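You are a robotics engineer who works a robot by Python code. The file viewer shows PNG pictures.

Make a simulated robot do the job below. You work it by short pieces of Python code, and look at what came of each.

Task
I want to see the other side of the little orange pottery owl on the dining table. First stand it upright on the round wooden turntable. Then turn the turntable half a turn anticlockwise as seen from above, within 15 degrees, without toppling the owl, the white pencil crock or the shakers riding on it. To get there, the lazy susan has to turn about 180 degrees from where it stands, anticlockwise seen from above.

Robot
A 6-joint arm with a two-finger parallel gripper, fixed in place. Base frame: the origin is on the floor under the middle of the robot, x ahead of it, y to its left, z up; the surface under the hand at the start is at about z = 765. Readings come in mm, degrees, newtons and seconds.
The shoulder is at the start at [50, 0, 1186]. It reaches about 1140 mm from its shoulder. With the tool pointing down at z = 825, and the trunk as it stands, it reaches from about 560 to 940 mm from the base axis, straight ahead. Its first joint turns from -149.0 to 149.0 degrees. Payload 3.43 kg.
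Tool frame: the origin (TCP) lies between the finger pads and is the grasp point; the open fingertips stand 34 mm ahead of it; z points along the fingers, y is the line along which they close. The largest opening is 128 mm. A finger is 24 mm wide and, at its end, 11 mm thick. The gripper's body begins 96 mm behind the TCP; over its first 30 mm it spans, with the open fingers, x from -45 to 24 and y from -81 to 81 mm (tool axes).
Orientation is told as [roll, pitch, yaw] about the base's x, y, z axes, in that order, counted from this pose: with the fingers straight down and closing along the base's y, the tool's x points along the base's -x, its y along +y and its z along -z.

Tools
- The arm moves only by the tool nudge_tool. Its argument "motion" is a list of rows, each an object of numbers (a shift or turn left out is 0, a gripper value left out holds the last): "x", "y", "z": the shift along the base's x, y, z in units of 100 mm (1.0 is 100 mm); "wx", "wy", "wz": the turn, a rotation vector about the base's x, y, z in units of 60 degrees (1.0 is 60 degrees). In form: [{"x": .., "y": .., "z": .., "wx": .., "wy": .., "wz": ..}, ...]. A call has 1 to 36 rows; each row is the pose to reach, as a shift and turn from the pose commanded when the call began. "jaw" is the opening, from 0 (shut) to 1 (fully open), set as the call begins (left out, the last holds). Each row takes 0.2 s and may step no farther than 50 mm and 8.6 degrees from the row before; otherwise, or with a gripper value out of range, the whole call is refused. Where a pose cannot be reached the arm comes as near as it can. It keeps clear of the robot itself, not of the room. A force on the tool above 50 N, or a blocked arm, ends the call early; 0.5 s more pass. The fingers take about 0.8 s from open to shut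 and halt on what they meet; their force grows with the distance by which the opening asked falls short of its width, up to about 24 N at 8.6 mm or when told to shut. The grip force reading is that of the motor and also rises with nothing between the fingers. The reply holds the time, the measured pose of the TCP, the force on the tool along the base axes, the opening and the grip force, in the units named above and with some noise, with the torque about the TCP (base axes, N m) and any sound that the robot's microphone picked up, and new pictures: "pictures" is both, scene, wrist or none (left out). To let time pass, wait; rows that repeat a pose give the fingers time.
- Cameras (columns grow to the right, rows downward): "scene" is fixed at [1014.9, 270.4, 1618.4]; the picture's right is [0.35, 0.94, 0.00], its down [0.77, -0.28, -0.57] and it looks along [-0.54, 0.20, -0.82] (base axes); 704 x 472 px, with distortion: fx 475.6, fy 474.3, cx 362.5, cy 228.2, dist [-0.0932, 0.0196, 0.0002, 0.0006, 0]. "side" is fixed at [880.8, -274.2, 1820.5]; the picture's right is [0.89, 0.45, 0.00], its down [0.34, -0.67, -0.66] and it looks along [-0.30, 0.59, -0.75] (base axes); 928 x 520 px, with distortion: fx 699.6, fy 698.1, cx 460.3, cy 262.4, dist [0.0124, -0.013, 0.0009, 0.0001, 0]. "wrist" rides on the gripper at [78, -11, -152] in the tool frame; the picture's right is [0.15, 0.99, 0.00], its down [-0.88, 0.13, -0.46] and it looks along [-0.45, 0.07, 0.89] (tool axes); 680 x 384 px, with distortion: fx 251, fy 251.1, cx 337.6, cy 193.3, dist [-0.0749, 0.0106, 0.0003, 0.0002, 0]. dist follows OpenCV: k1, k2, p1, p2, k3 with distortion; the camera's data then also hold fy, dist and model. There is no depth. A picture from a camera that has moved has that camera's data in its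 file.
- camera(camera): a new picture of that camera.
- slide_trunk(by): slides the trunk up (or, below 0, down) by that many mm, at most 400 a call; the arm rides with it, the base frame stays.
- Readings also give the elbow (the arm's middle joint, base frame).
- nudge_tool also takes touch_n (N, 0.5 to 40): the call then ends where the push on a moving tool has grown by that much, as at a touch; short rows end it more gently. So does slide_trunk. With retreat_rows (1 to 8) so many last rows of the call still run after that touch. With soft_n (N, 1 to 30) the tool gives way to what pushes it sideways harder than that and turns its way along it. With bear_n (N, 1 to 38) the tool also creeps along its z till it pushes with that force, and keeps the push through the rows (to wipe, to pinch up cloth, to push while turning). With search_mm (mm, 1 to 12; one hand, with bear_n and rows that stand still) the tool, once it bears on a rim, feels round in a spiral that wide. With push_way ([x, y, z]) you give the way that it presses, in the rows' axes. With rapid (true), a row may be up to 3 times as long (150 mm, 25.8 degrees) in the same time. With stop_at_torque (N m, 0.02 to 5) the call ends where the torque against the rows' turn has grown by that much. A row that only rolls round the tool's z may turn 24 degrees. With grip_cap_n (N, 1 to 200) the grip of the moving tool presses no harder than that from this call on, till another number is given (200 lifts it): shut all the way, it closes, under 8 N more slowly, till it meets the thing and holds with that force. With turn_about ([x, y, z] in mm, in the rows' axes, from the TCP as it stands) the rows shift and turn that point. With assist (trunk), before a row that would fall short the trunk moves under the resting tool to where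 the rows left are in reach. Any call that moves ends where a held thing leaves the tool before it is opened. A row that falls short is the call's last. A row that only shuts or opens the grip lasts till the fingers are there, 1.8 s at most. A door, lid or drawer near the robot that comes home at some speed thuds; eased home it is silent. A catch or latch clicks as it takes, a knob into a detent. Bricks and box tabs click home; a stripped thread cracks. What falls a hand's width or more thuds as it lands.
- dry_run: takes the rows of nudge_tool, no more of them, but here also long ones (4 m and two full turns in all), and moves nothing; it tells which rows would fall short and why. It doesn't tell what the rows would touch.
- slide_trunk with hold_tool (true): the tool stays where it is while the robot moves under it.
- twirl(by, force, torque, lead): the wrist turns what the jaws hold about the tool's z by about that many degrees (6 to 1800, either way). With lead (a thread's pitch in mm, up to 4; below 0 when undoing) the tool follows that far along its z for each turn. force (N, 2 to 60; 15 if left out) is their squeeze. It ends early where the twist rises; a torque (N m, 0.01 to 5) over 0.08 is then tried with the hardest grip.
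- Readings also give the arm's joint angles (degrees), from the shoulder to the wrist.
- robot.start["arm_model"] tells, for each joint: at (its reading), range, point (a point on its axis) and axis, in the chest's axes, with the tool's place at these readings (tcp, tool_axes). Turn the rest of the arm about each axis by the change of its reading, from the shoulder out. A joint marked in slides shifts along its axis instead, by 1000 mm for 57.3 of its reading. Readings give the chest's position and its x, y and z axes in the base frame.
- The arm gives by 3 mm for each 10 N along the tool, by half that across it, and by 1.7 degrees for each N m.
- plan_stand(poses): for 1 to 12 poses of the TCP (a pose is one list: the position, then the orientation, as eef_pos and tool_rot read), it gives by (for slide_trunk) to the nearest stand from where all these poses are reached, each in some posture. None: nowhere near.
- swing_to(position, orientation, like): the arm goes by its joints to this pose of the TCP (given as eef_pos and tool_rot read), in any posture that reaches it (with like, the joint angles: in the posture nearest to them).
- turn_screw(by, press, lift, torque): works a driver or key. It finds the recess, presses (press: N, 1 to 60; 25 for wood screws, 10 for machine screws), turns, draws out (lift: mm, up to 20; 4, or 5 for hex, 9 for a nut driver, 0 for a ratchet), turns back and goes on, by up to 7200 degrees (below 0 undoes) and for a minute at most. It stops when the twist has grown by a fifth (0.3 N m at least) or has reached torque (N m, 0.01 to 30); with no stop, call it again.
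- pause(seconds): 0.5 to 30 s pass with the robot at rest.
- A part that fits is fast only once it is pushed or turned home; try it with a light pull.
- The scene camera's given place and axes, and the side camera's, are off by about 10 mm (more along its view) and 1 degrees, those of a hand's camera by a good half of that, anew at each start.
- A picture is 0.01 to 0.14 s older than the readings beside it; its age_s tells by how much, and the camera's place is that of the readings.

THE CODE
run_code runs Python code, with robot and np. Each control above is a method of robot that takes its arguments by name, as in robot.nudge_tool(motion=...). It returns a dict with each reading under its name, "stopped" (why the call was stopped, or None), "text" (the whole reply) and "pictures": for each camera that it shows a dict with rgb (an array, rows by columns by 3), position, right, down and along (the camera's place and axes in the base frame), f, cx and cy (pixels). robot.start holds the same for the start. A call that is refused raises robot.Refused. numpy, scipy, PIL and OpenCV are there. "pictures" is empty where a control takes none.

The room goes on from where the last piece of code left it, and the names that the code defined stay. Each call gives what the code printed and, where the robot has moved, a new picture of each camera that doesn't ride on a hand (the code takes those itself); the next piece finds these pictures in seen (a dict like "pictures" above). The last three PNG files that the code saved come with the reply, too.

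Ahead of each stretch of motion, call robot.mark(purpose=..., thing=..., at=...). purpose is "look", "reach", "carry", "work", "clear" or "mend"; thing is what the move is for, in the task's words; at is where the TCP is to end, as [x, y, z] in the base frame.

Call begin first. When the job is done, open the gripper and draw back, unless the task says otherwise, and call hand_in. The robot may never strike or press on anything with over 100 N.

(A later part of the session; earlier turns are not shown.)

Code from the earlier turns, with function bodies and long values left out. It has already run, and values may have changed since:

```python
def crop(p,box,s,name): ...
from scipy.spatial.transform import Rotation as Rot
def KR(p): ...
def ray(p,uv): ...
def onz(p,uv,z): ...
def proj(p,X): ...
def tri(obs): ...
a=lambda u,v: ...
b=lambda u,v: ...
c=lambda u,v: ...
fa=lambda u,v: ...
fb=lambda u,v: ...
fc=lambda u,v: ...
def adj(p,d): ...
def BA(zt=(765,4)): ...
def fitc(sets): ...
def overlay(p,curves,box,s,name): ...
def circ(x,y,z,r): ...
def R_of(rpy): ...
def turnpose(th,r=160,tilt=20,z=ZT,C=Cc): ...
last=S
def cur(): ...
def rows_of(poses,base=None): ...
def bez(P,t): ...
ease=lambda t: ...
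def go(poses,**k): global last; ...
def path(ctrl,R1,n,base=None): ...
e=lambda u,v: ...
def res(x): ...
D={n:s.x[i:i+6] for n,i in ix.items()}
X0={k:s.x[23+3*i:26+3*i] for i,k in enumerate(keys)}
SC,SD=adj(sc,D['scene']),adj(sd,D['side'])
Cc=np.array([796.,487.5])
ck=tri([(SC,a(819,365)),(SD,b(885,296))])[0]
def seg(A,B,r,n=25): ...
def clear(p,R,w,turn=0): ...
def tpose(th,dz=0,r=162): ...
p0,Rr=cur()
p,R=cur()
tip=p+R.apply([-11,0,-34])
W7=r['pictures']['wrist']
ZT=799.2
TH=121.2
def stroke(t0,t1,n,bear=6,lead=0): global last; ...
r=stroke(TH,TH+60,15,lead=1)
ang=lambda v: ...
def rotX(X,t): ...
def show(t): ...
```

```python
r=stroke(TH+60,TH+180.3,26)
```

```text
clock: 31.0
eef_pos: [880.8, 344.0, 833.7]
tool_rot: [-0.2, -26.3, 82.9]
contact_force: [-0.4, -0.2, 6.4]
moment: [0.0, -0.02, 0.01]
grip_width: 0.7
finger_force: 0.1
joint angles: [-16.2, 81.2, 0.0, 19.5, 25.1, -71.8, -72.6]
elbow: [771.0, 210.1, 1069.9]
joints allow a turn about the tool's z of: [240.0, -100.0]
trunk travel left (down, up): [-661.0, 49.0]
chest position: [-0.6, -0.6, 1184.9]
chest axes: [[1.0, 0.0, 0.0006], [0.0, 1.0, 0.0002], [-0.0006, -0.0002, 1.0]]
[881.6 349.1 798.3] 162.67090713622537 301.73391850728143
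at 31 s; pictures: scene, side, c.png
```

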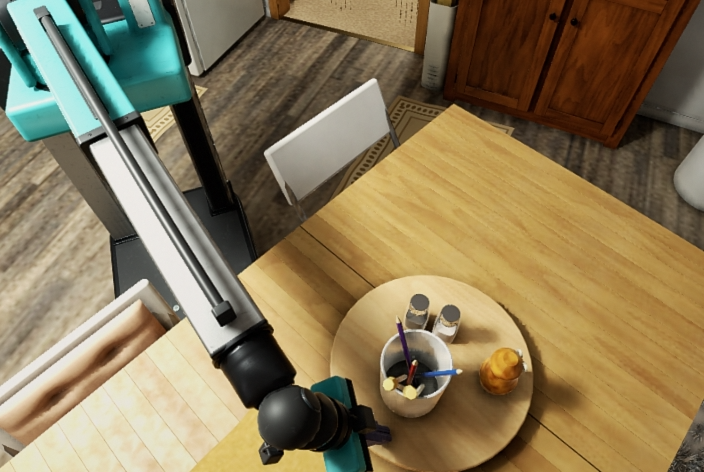

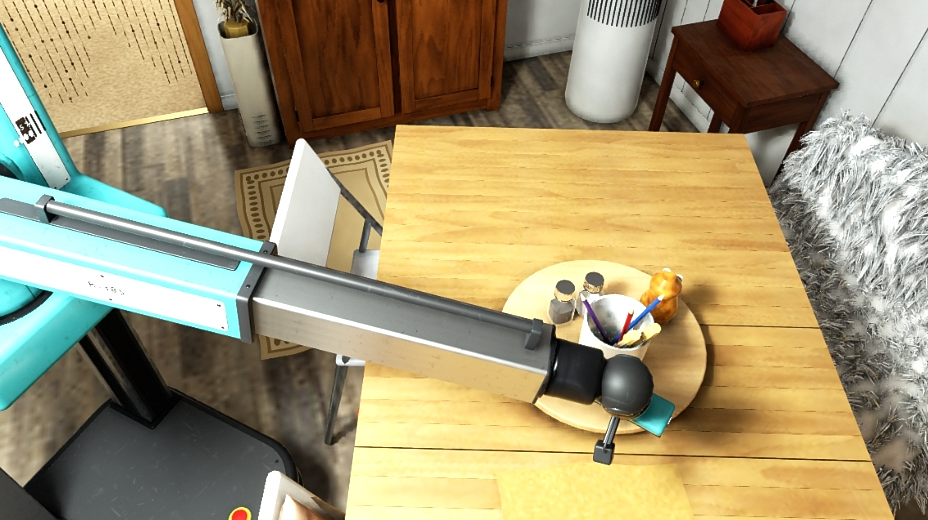

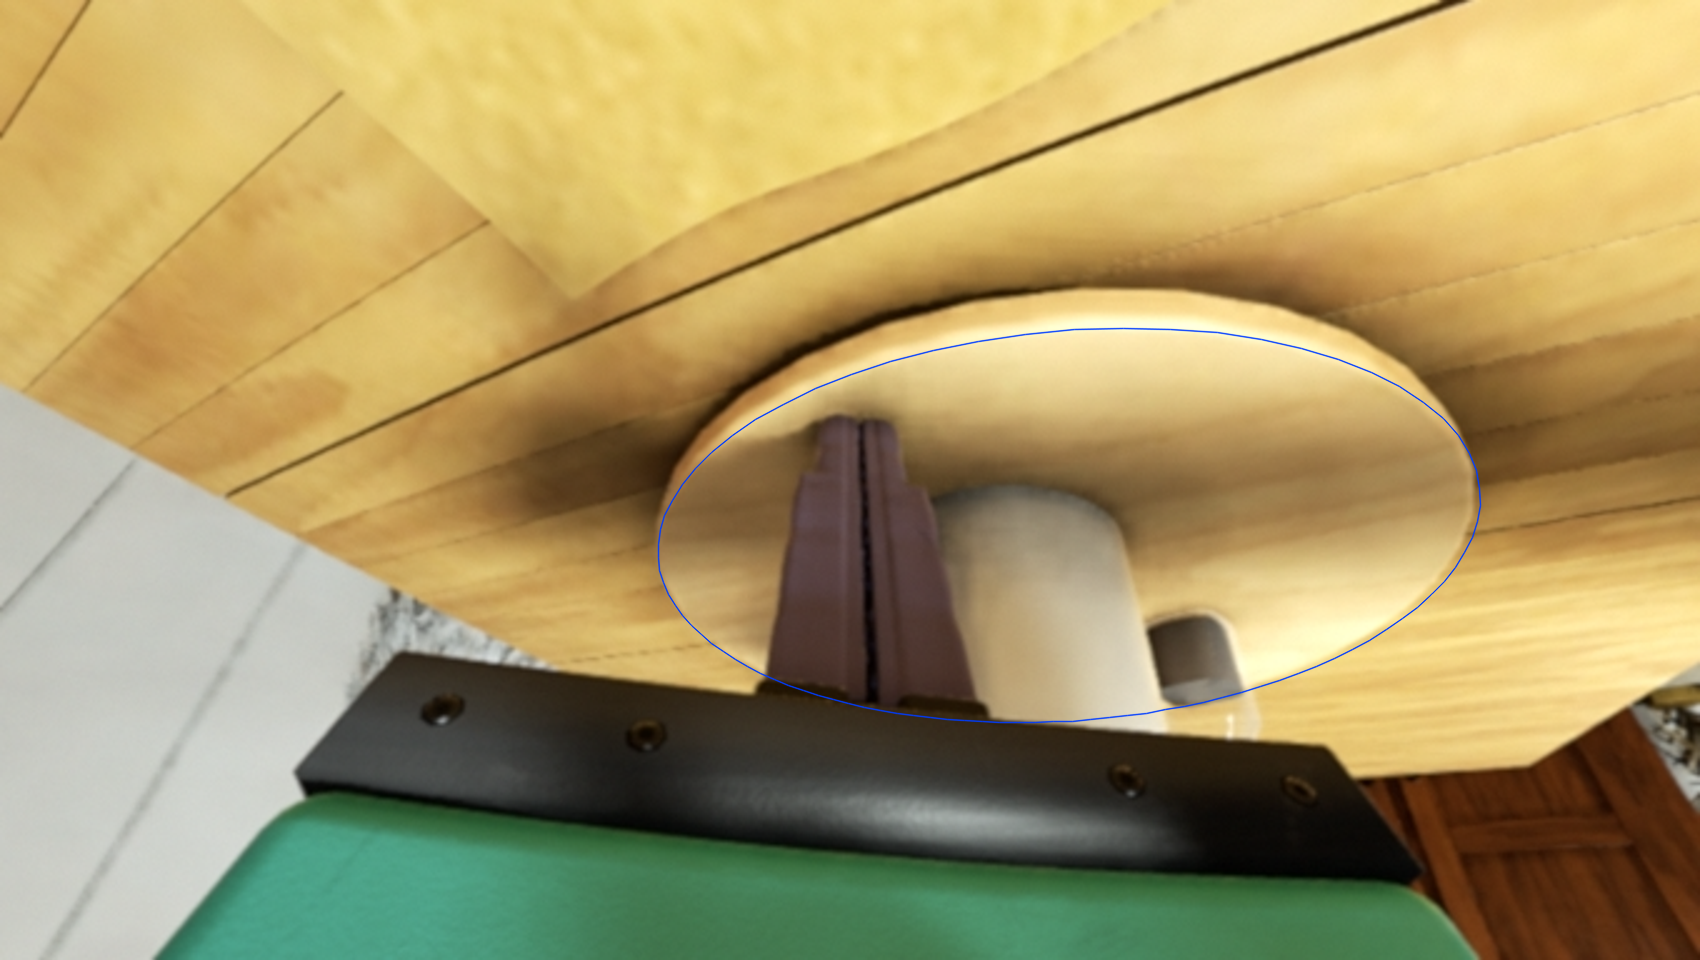

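```python
show(180)
p0,Rr=cur()
pc=path([p0+[0,-2,25],p0+[-12,-50,65],p0+[-35,-95,95]],R_of([0,-22,78]),7)
pd=path([[800,195,975],[700,150,1030]],R_of([0,-5,60]),9,base=pc[-1])
print([clear(p,R,0,180) for p,R in pc]);print([clear(p,R,128,180) for p,R in pd])
print(robot.dry_run(motion=rows_of(pc+pd))['text'])
```

```text
[([('crock', (23, 0)), ('br2', (29, 3))], 858), ([('crock', (30, 0)), ('br2', (30, 3))], 850), ([('br2', (40, 3)), ('crock', (45, 0))], 837), ([('br2', (62, 3)), ('crock', (63, 0))], 823), ([('crock', (82, 0)), ('br2', (86, 3))], 808), ([('crock', (97, 0)), ('br2', (104, 3))], 798), ([('crock', (102, 0)), ('br2', (111, 3))], 793)]
[([('crock', (100, 0)), ('br2', (116, 3))], 789), ([('crock', (113, 0)), ('br2', (129, 3))], 777), ([('crock', (131, 0)), ('br2', (148, 0))], 759), ([('crock', (154, 0)), ('br2', (169, 0))], 737), ([('crock', (179, 0)), ('br2', (188, 1))], 714), ([('crock', (204, 0)), ('br2', (208, 1))], 693), ([('crock', (226, 0)), ('br2', (228, 1))], 675), ([('crock', (241, 0)), ('br2', (242, 1))], 663), ([('crock', (247, 0)), ('br2', (248, 1))], 659)]
every row is in reach
at 31 s; pictures: scene, side, a.png, b.png
```

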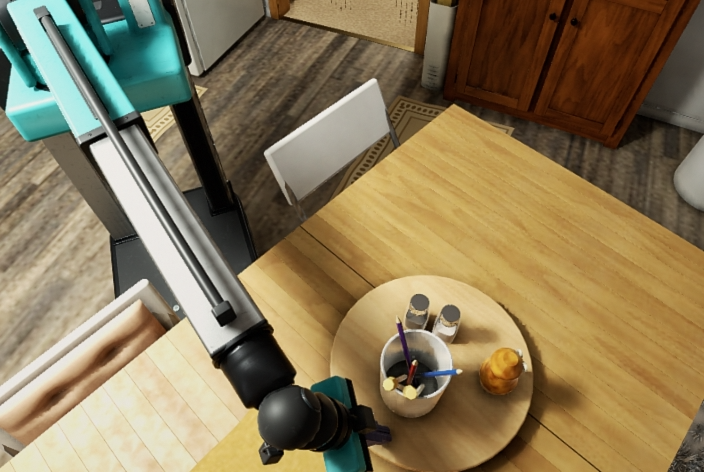

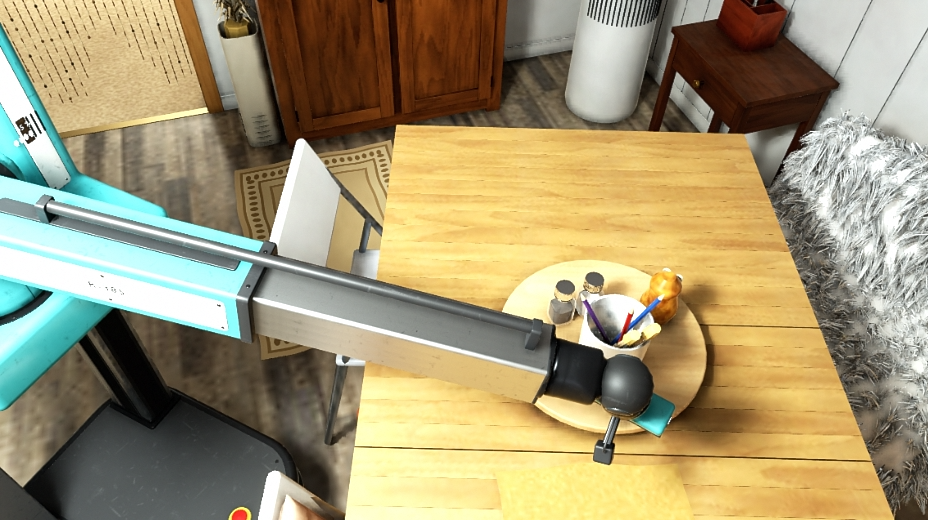

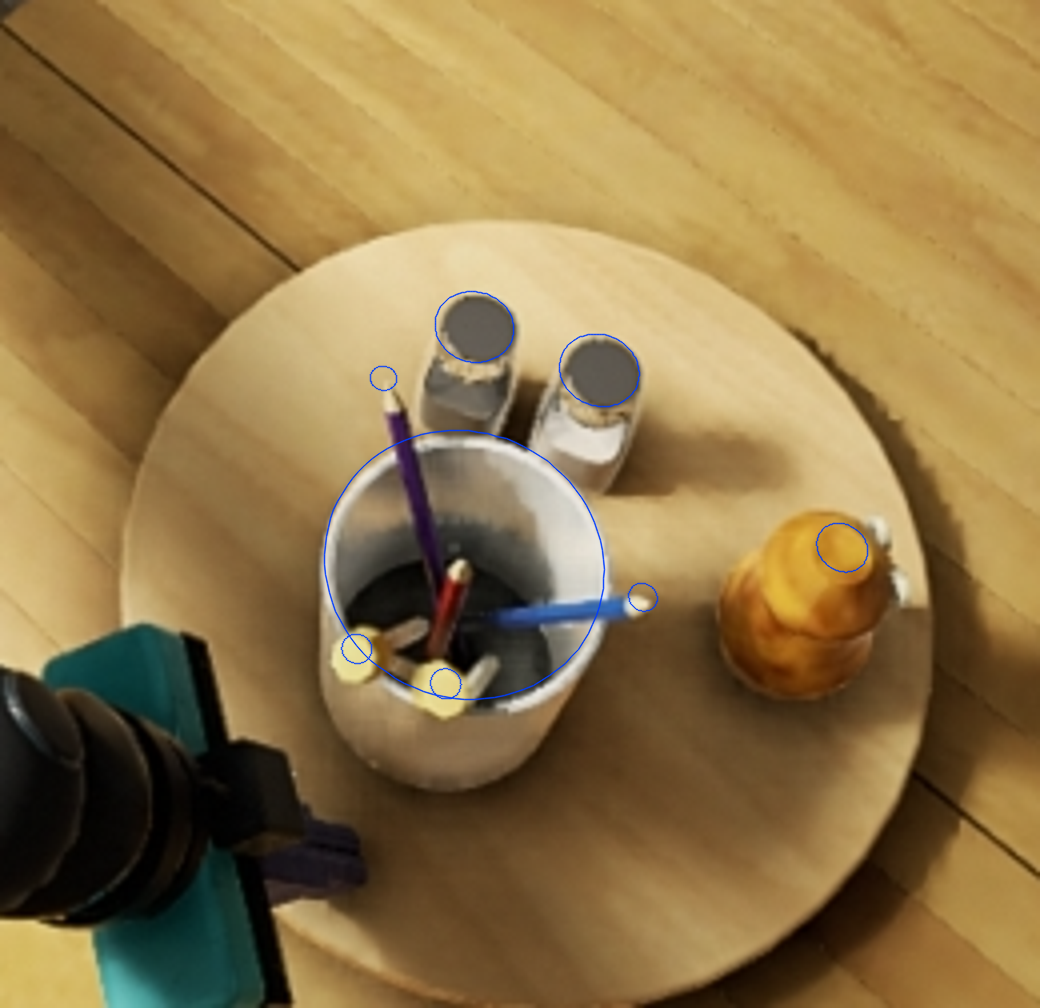

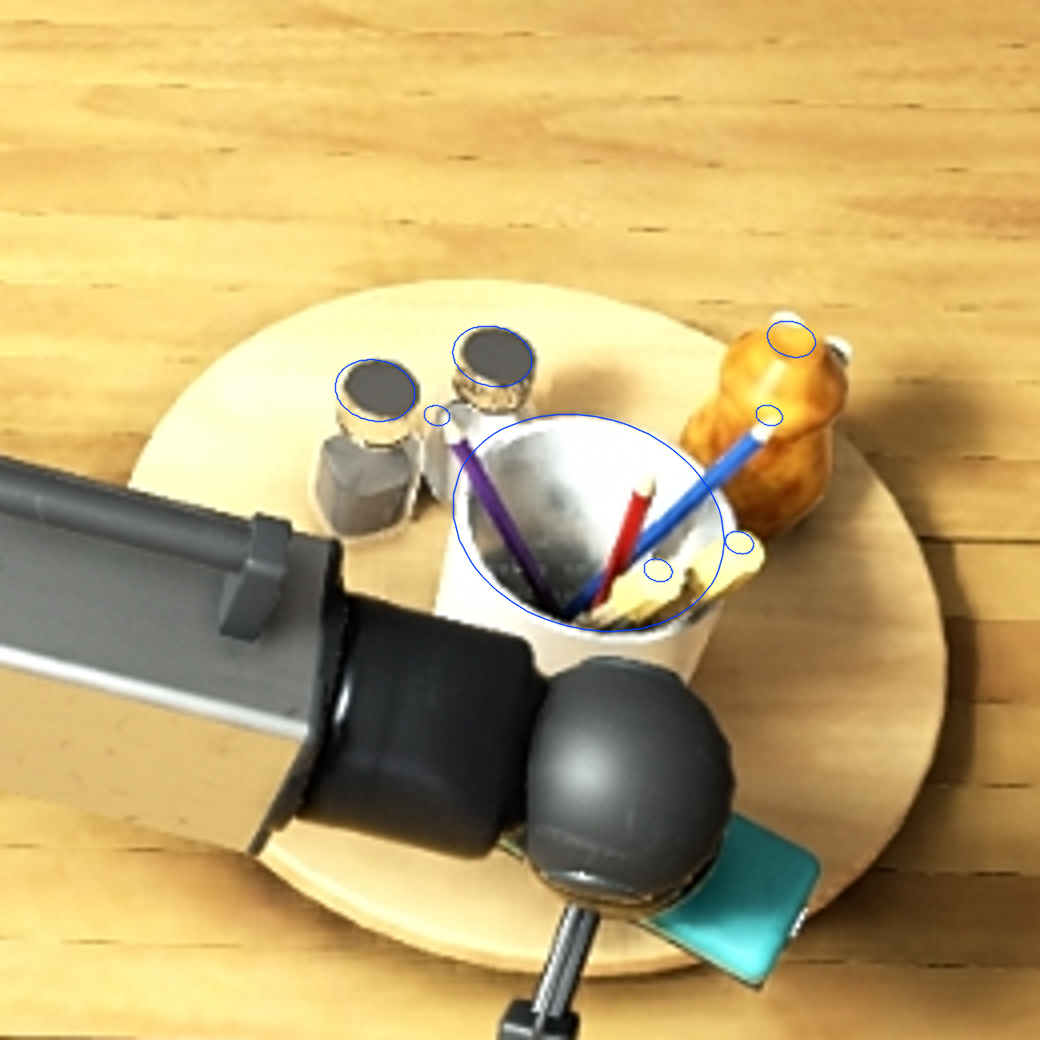

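```python
p0,Rr=cur()
robot.mark(purpose='clear',thing='round wooden turntable',at=[720,165,1020])
go(path([p0+[2,-4,28],p0+[0,-50,62],p0+[-35,-95,95]],R_of([0,-22,78]),7))
go(path([[795,200,975],[720,165,1020]],R_of([0,-5,62]),8),jaw=1)
```

```text
clock: 32.7
eef_pos: [844.5, 250.2, 925.1]
tool_rot: [0.0, -21.8, 78.1]
contact_force: [-0.8, -0.4, 0.1]
moment: [-0.01, 0.01, 0.01]
grip_width: 0.7
finger_force: 0.0
joint angles: [-11.7, 87.7, 0.0, 15.6, 20.2, -79.2, -68.7]
elbow: [728.0, 139.8, 1156.9]
joints allow a turn about the tool's z of: [240.0, -100.0]
trunk travel left (down, up): [-661.0, 49.0]
chest position: [-0.1, -0.4, 1184.9]
chest axes: [[1.0, 0.0, 0.0001], [0.0, 1.0, 0.0], [-0.0001, 0.0, 1.0]]
clock: 34.9
eef_pos: [722.2, 162.7, 1019.7]
tool_rot: [0.3, -4.9, 62.1]
contact_force: [-0.9, -0.3, -0.5]
moment: [0.01, 0.03, 0.02]
grip_width: 127.9
finger_force: 0.1
joint angles: [-12.3, 96.6, 0.0, 9.3, 3.8, -93.7, -49.5]
elbow: [617.0, 121.6, 1252.2]
joints allow a turn about the tool's z of: [220.0, -120.0]
trunk travel left (down, up): [-661.0, 49.0]
chest position: [0.0, -0.3, 1184.9]
chest axes: [[1.0, 0.0, 0.0], [0.0, 1.0, -0.0001], [0.0, 0.0001, 1.0]]
at 35 s; pictures: scene, side
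```

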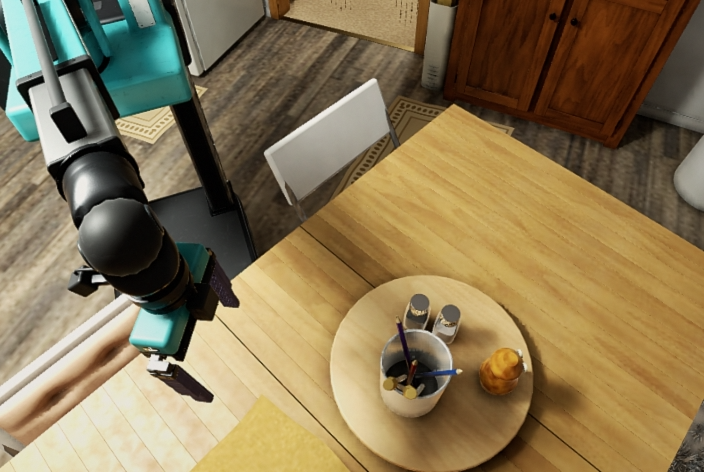

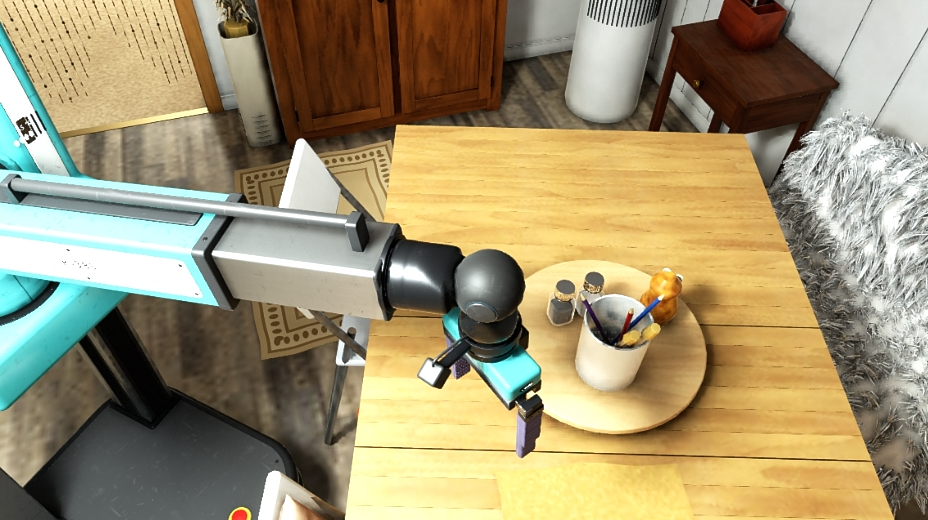

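```python
show(180)
```

```text
at 35 s; pictures: a.png, b.png
```

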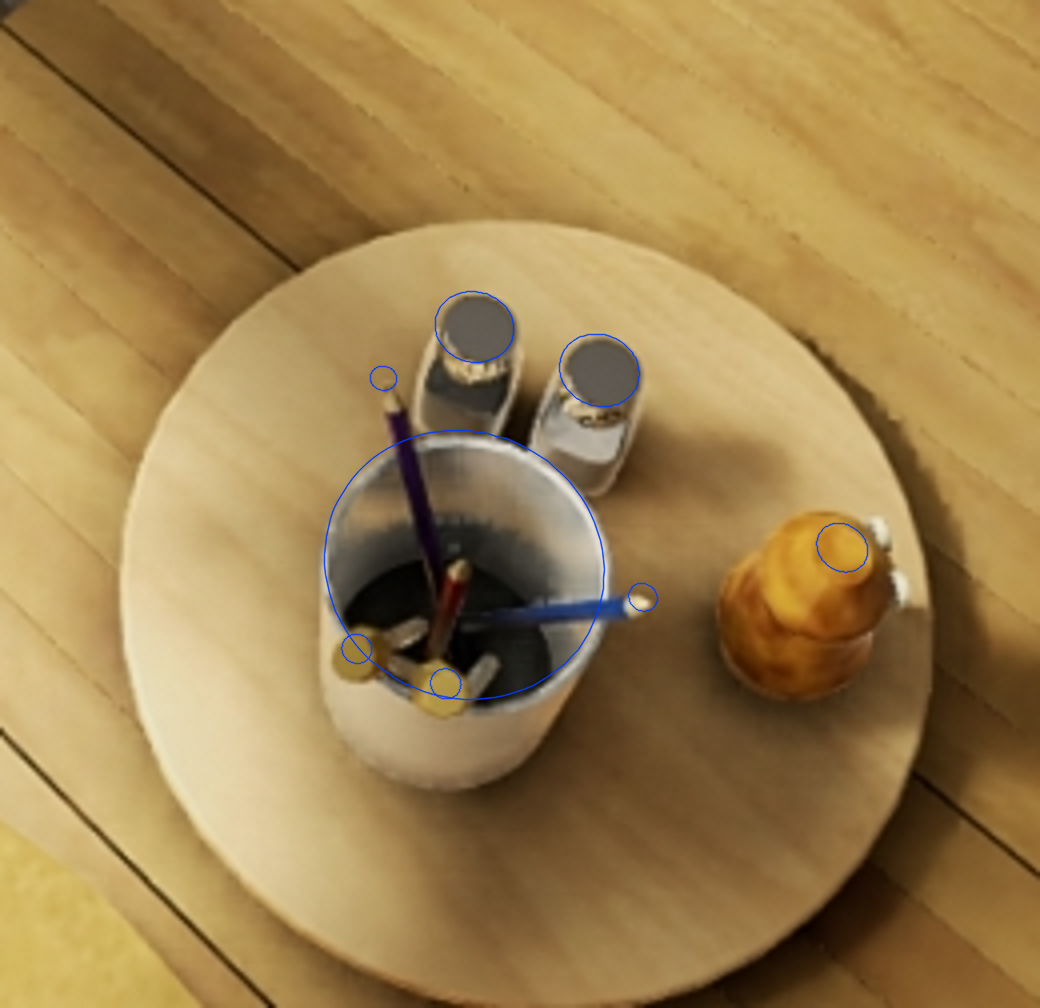

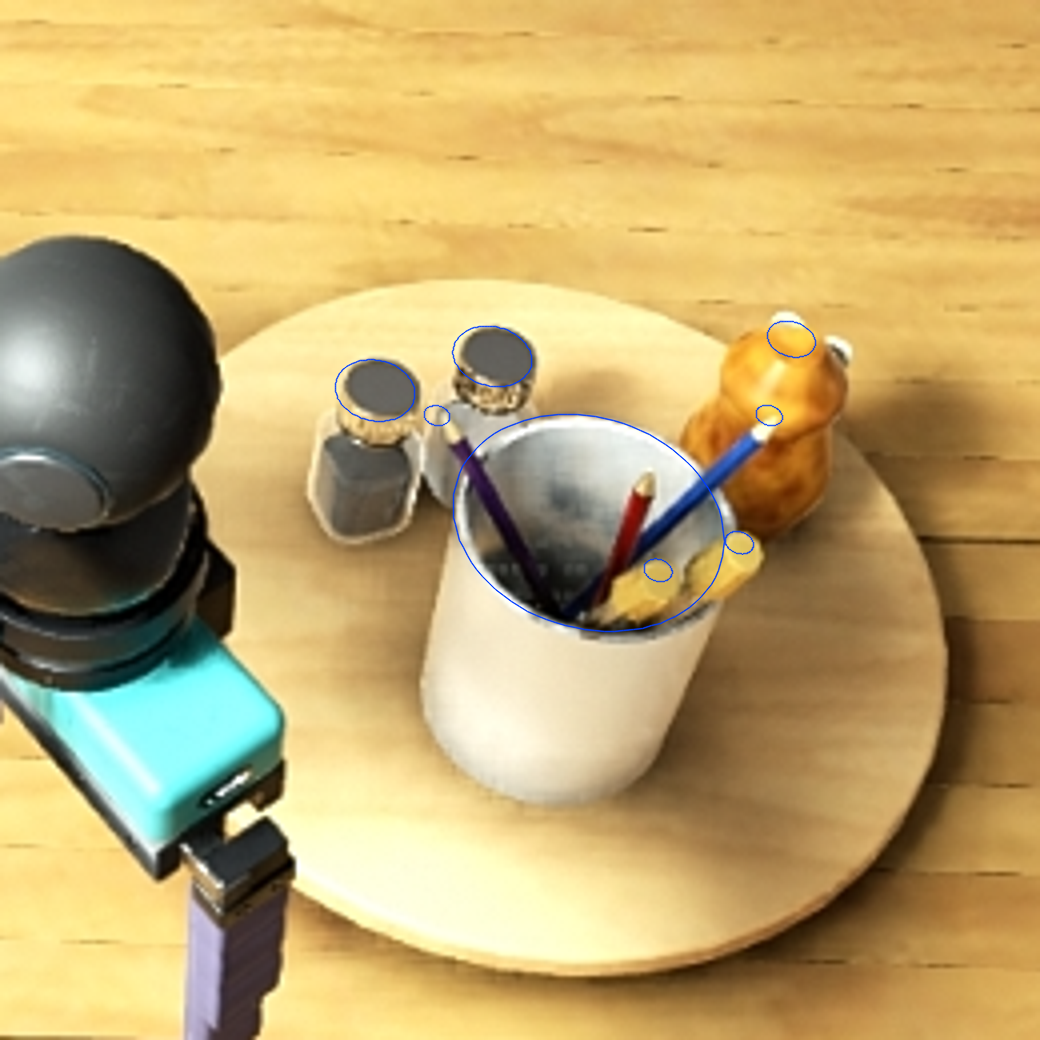

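Request:
hand_in()

```text
Handed in.
```

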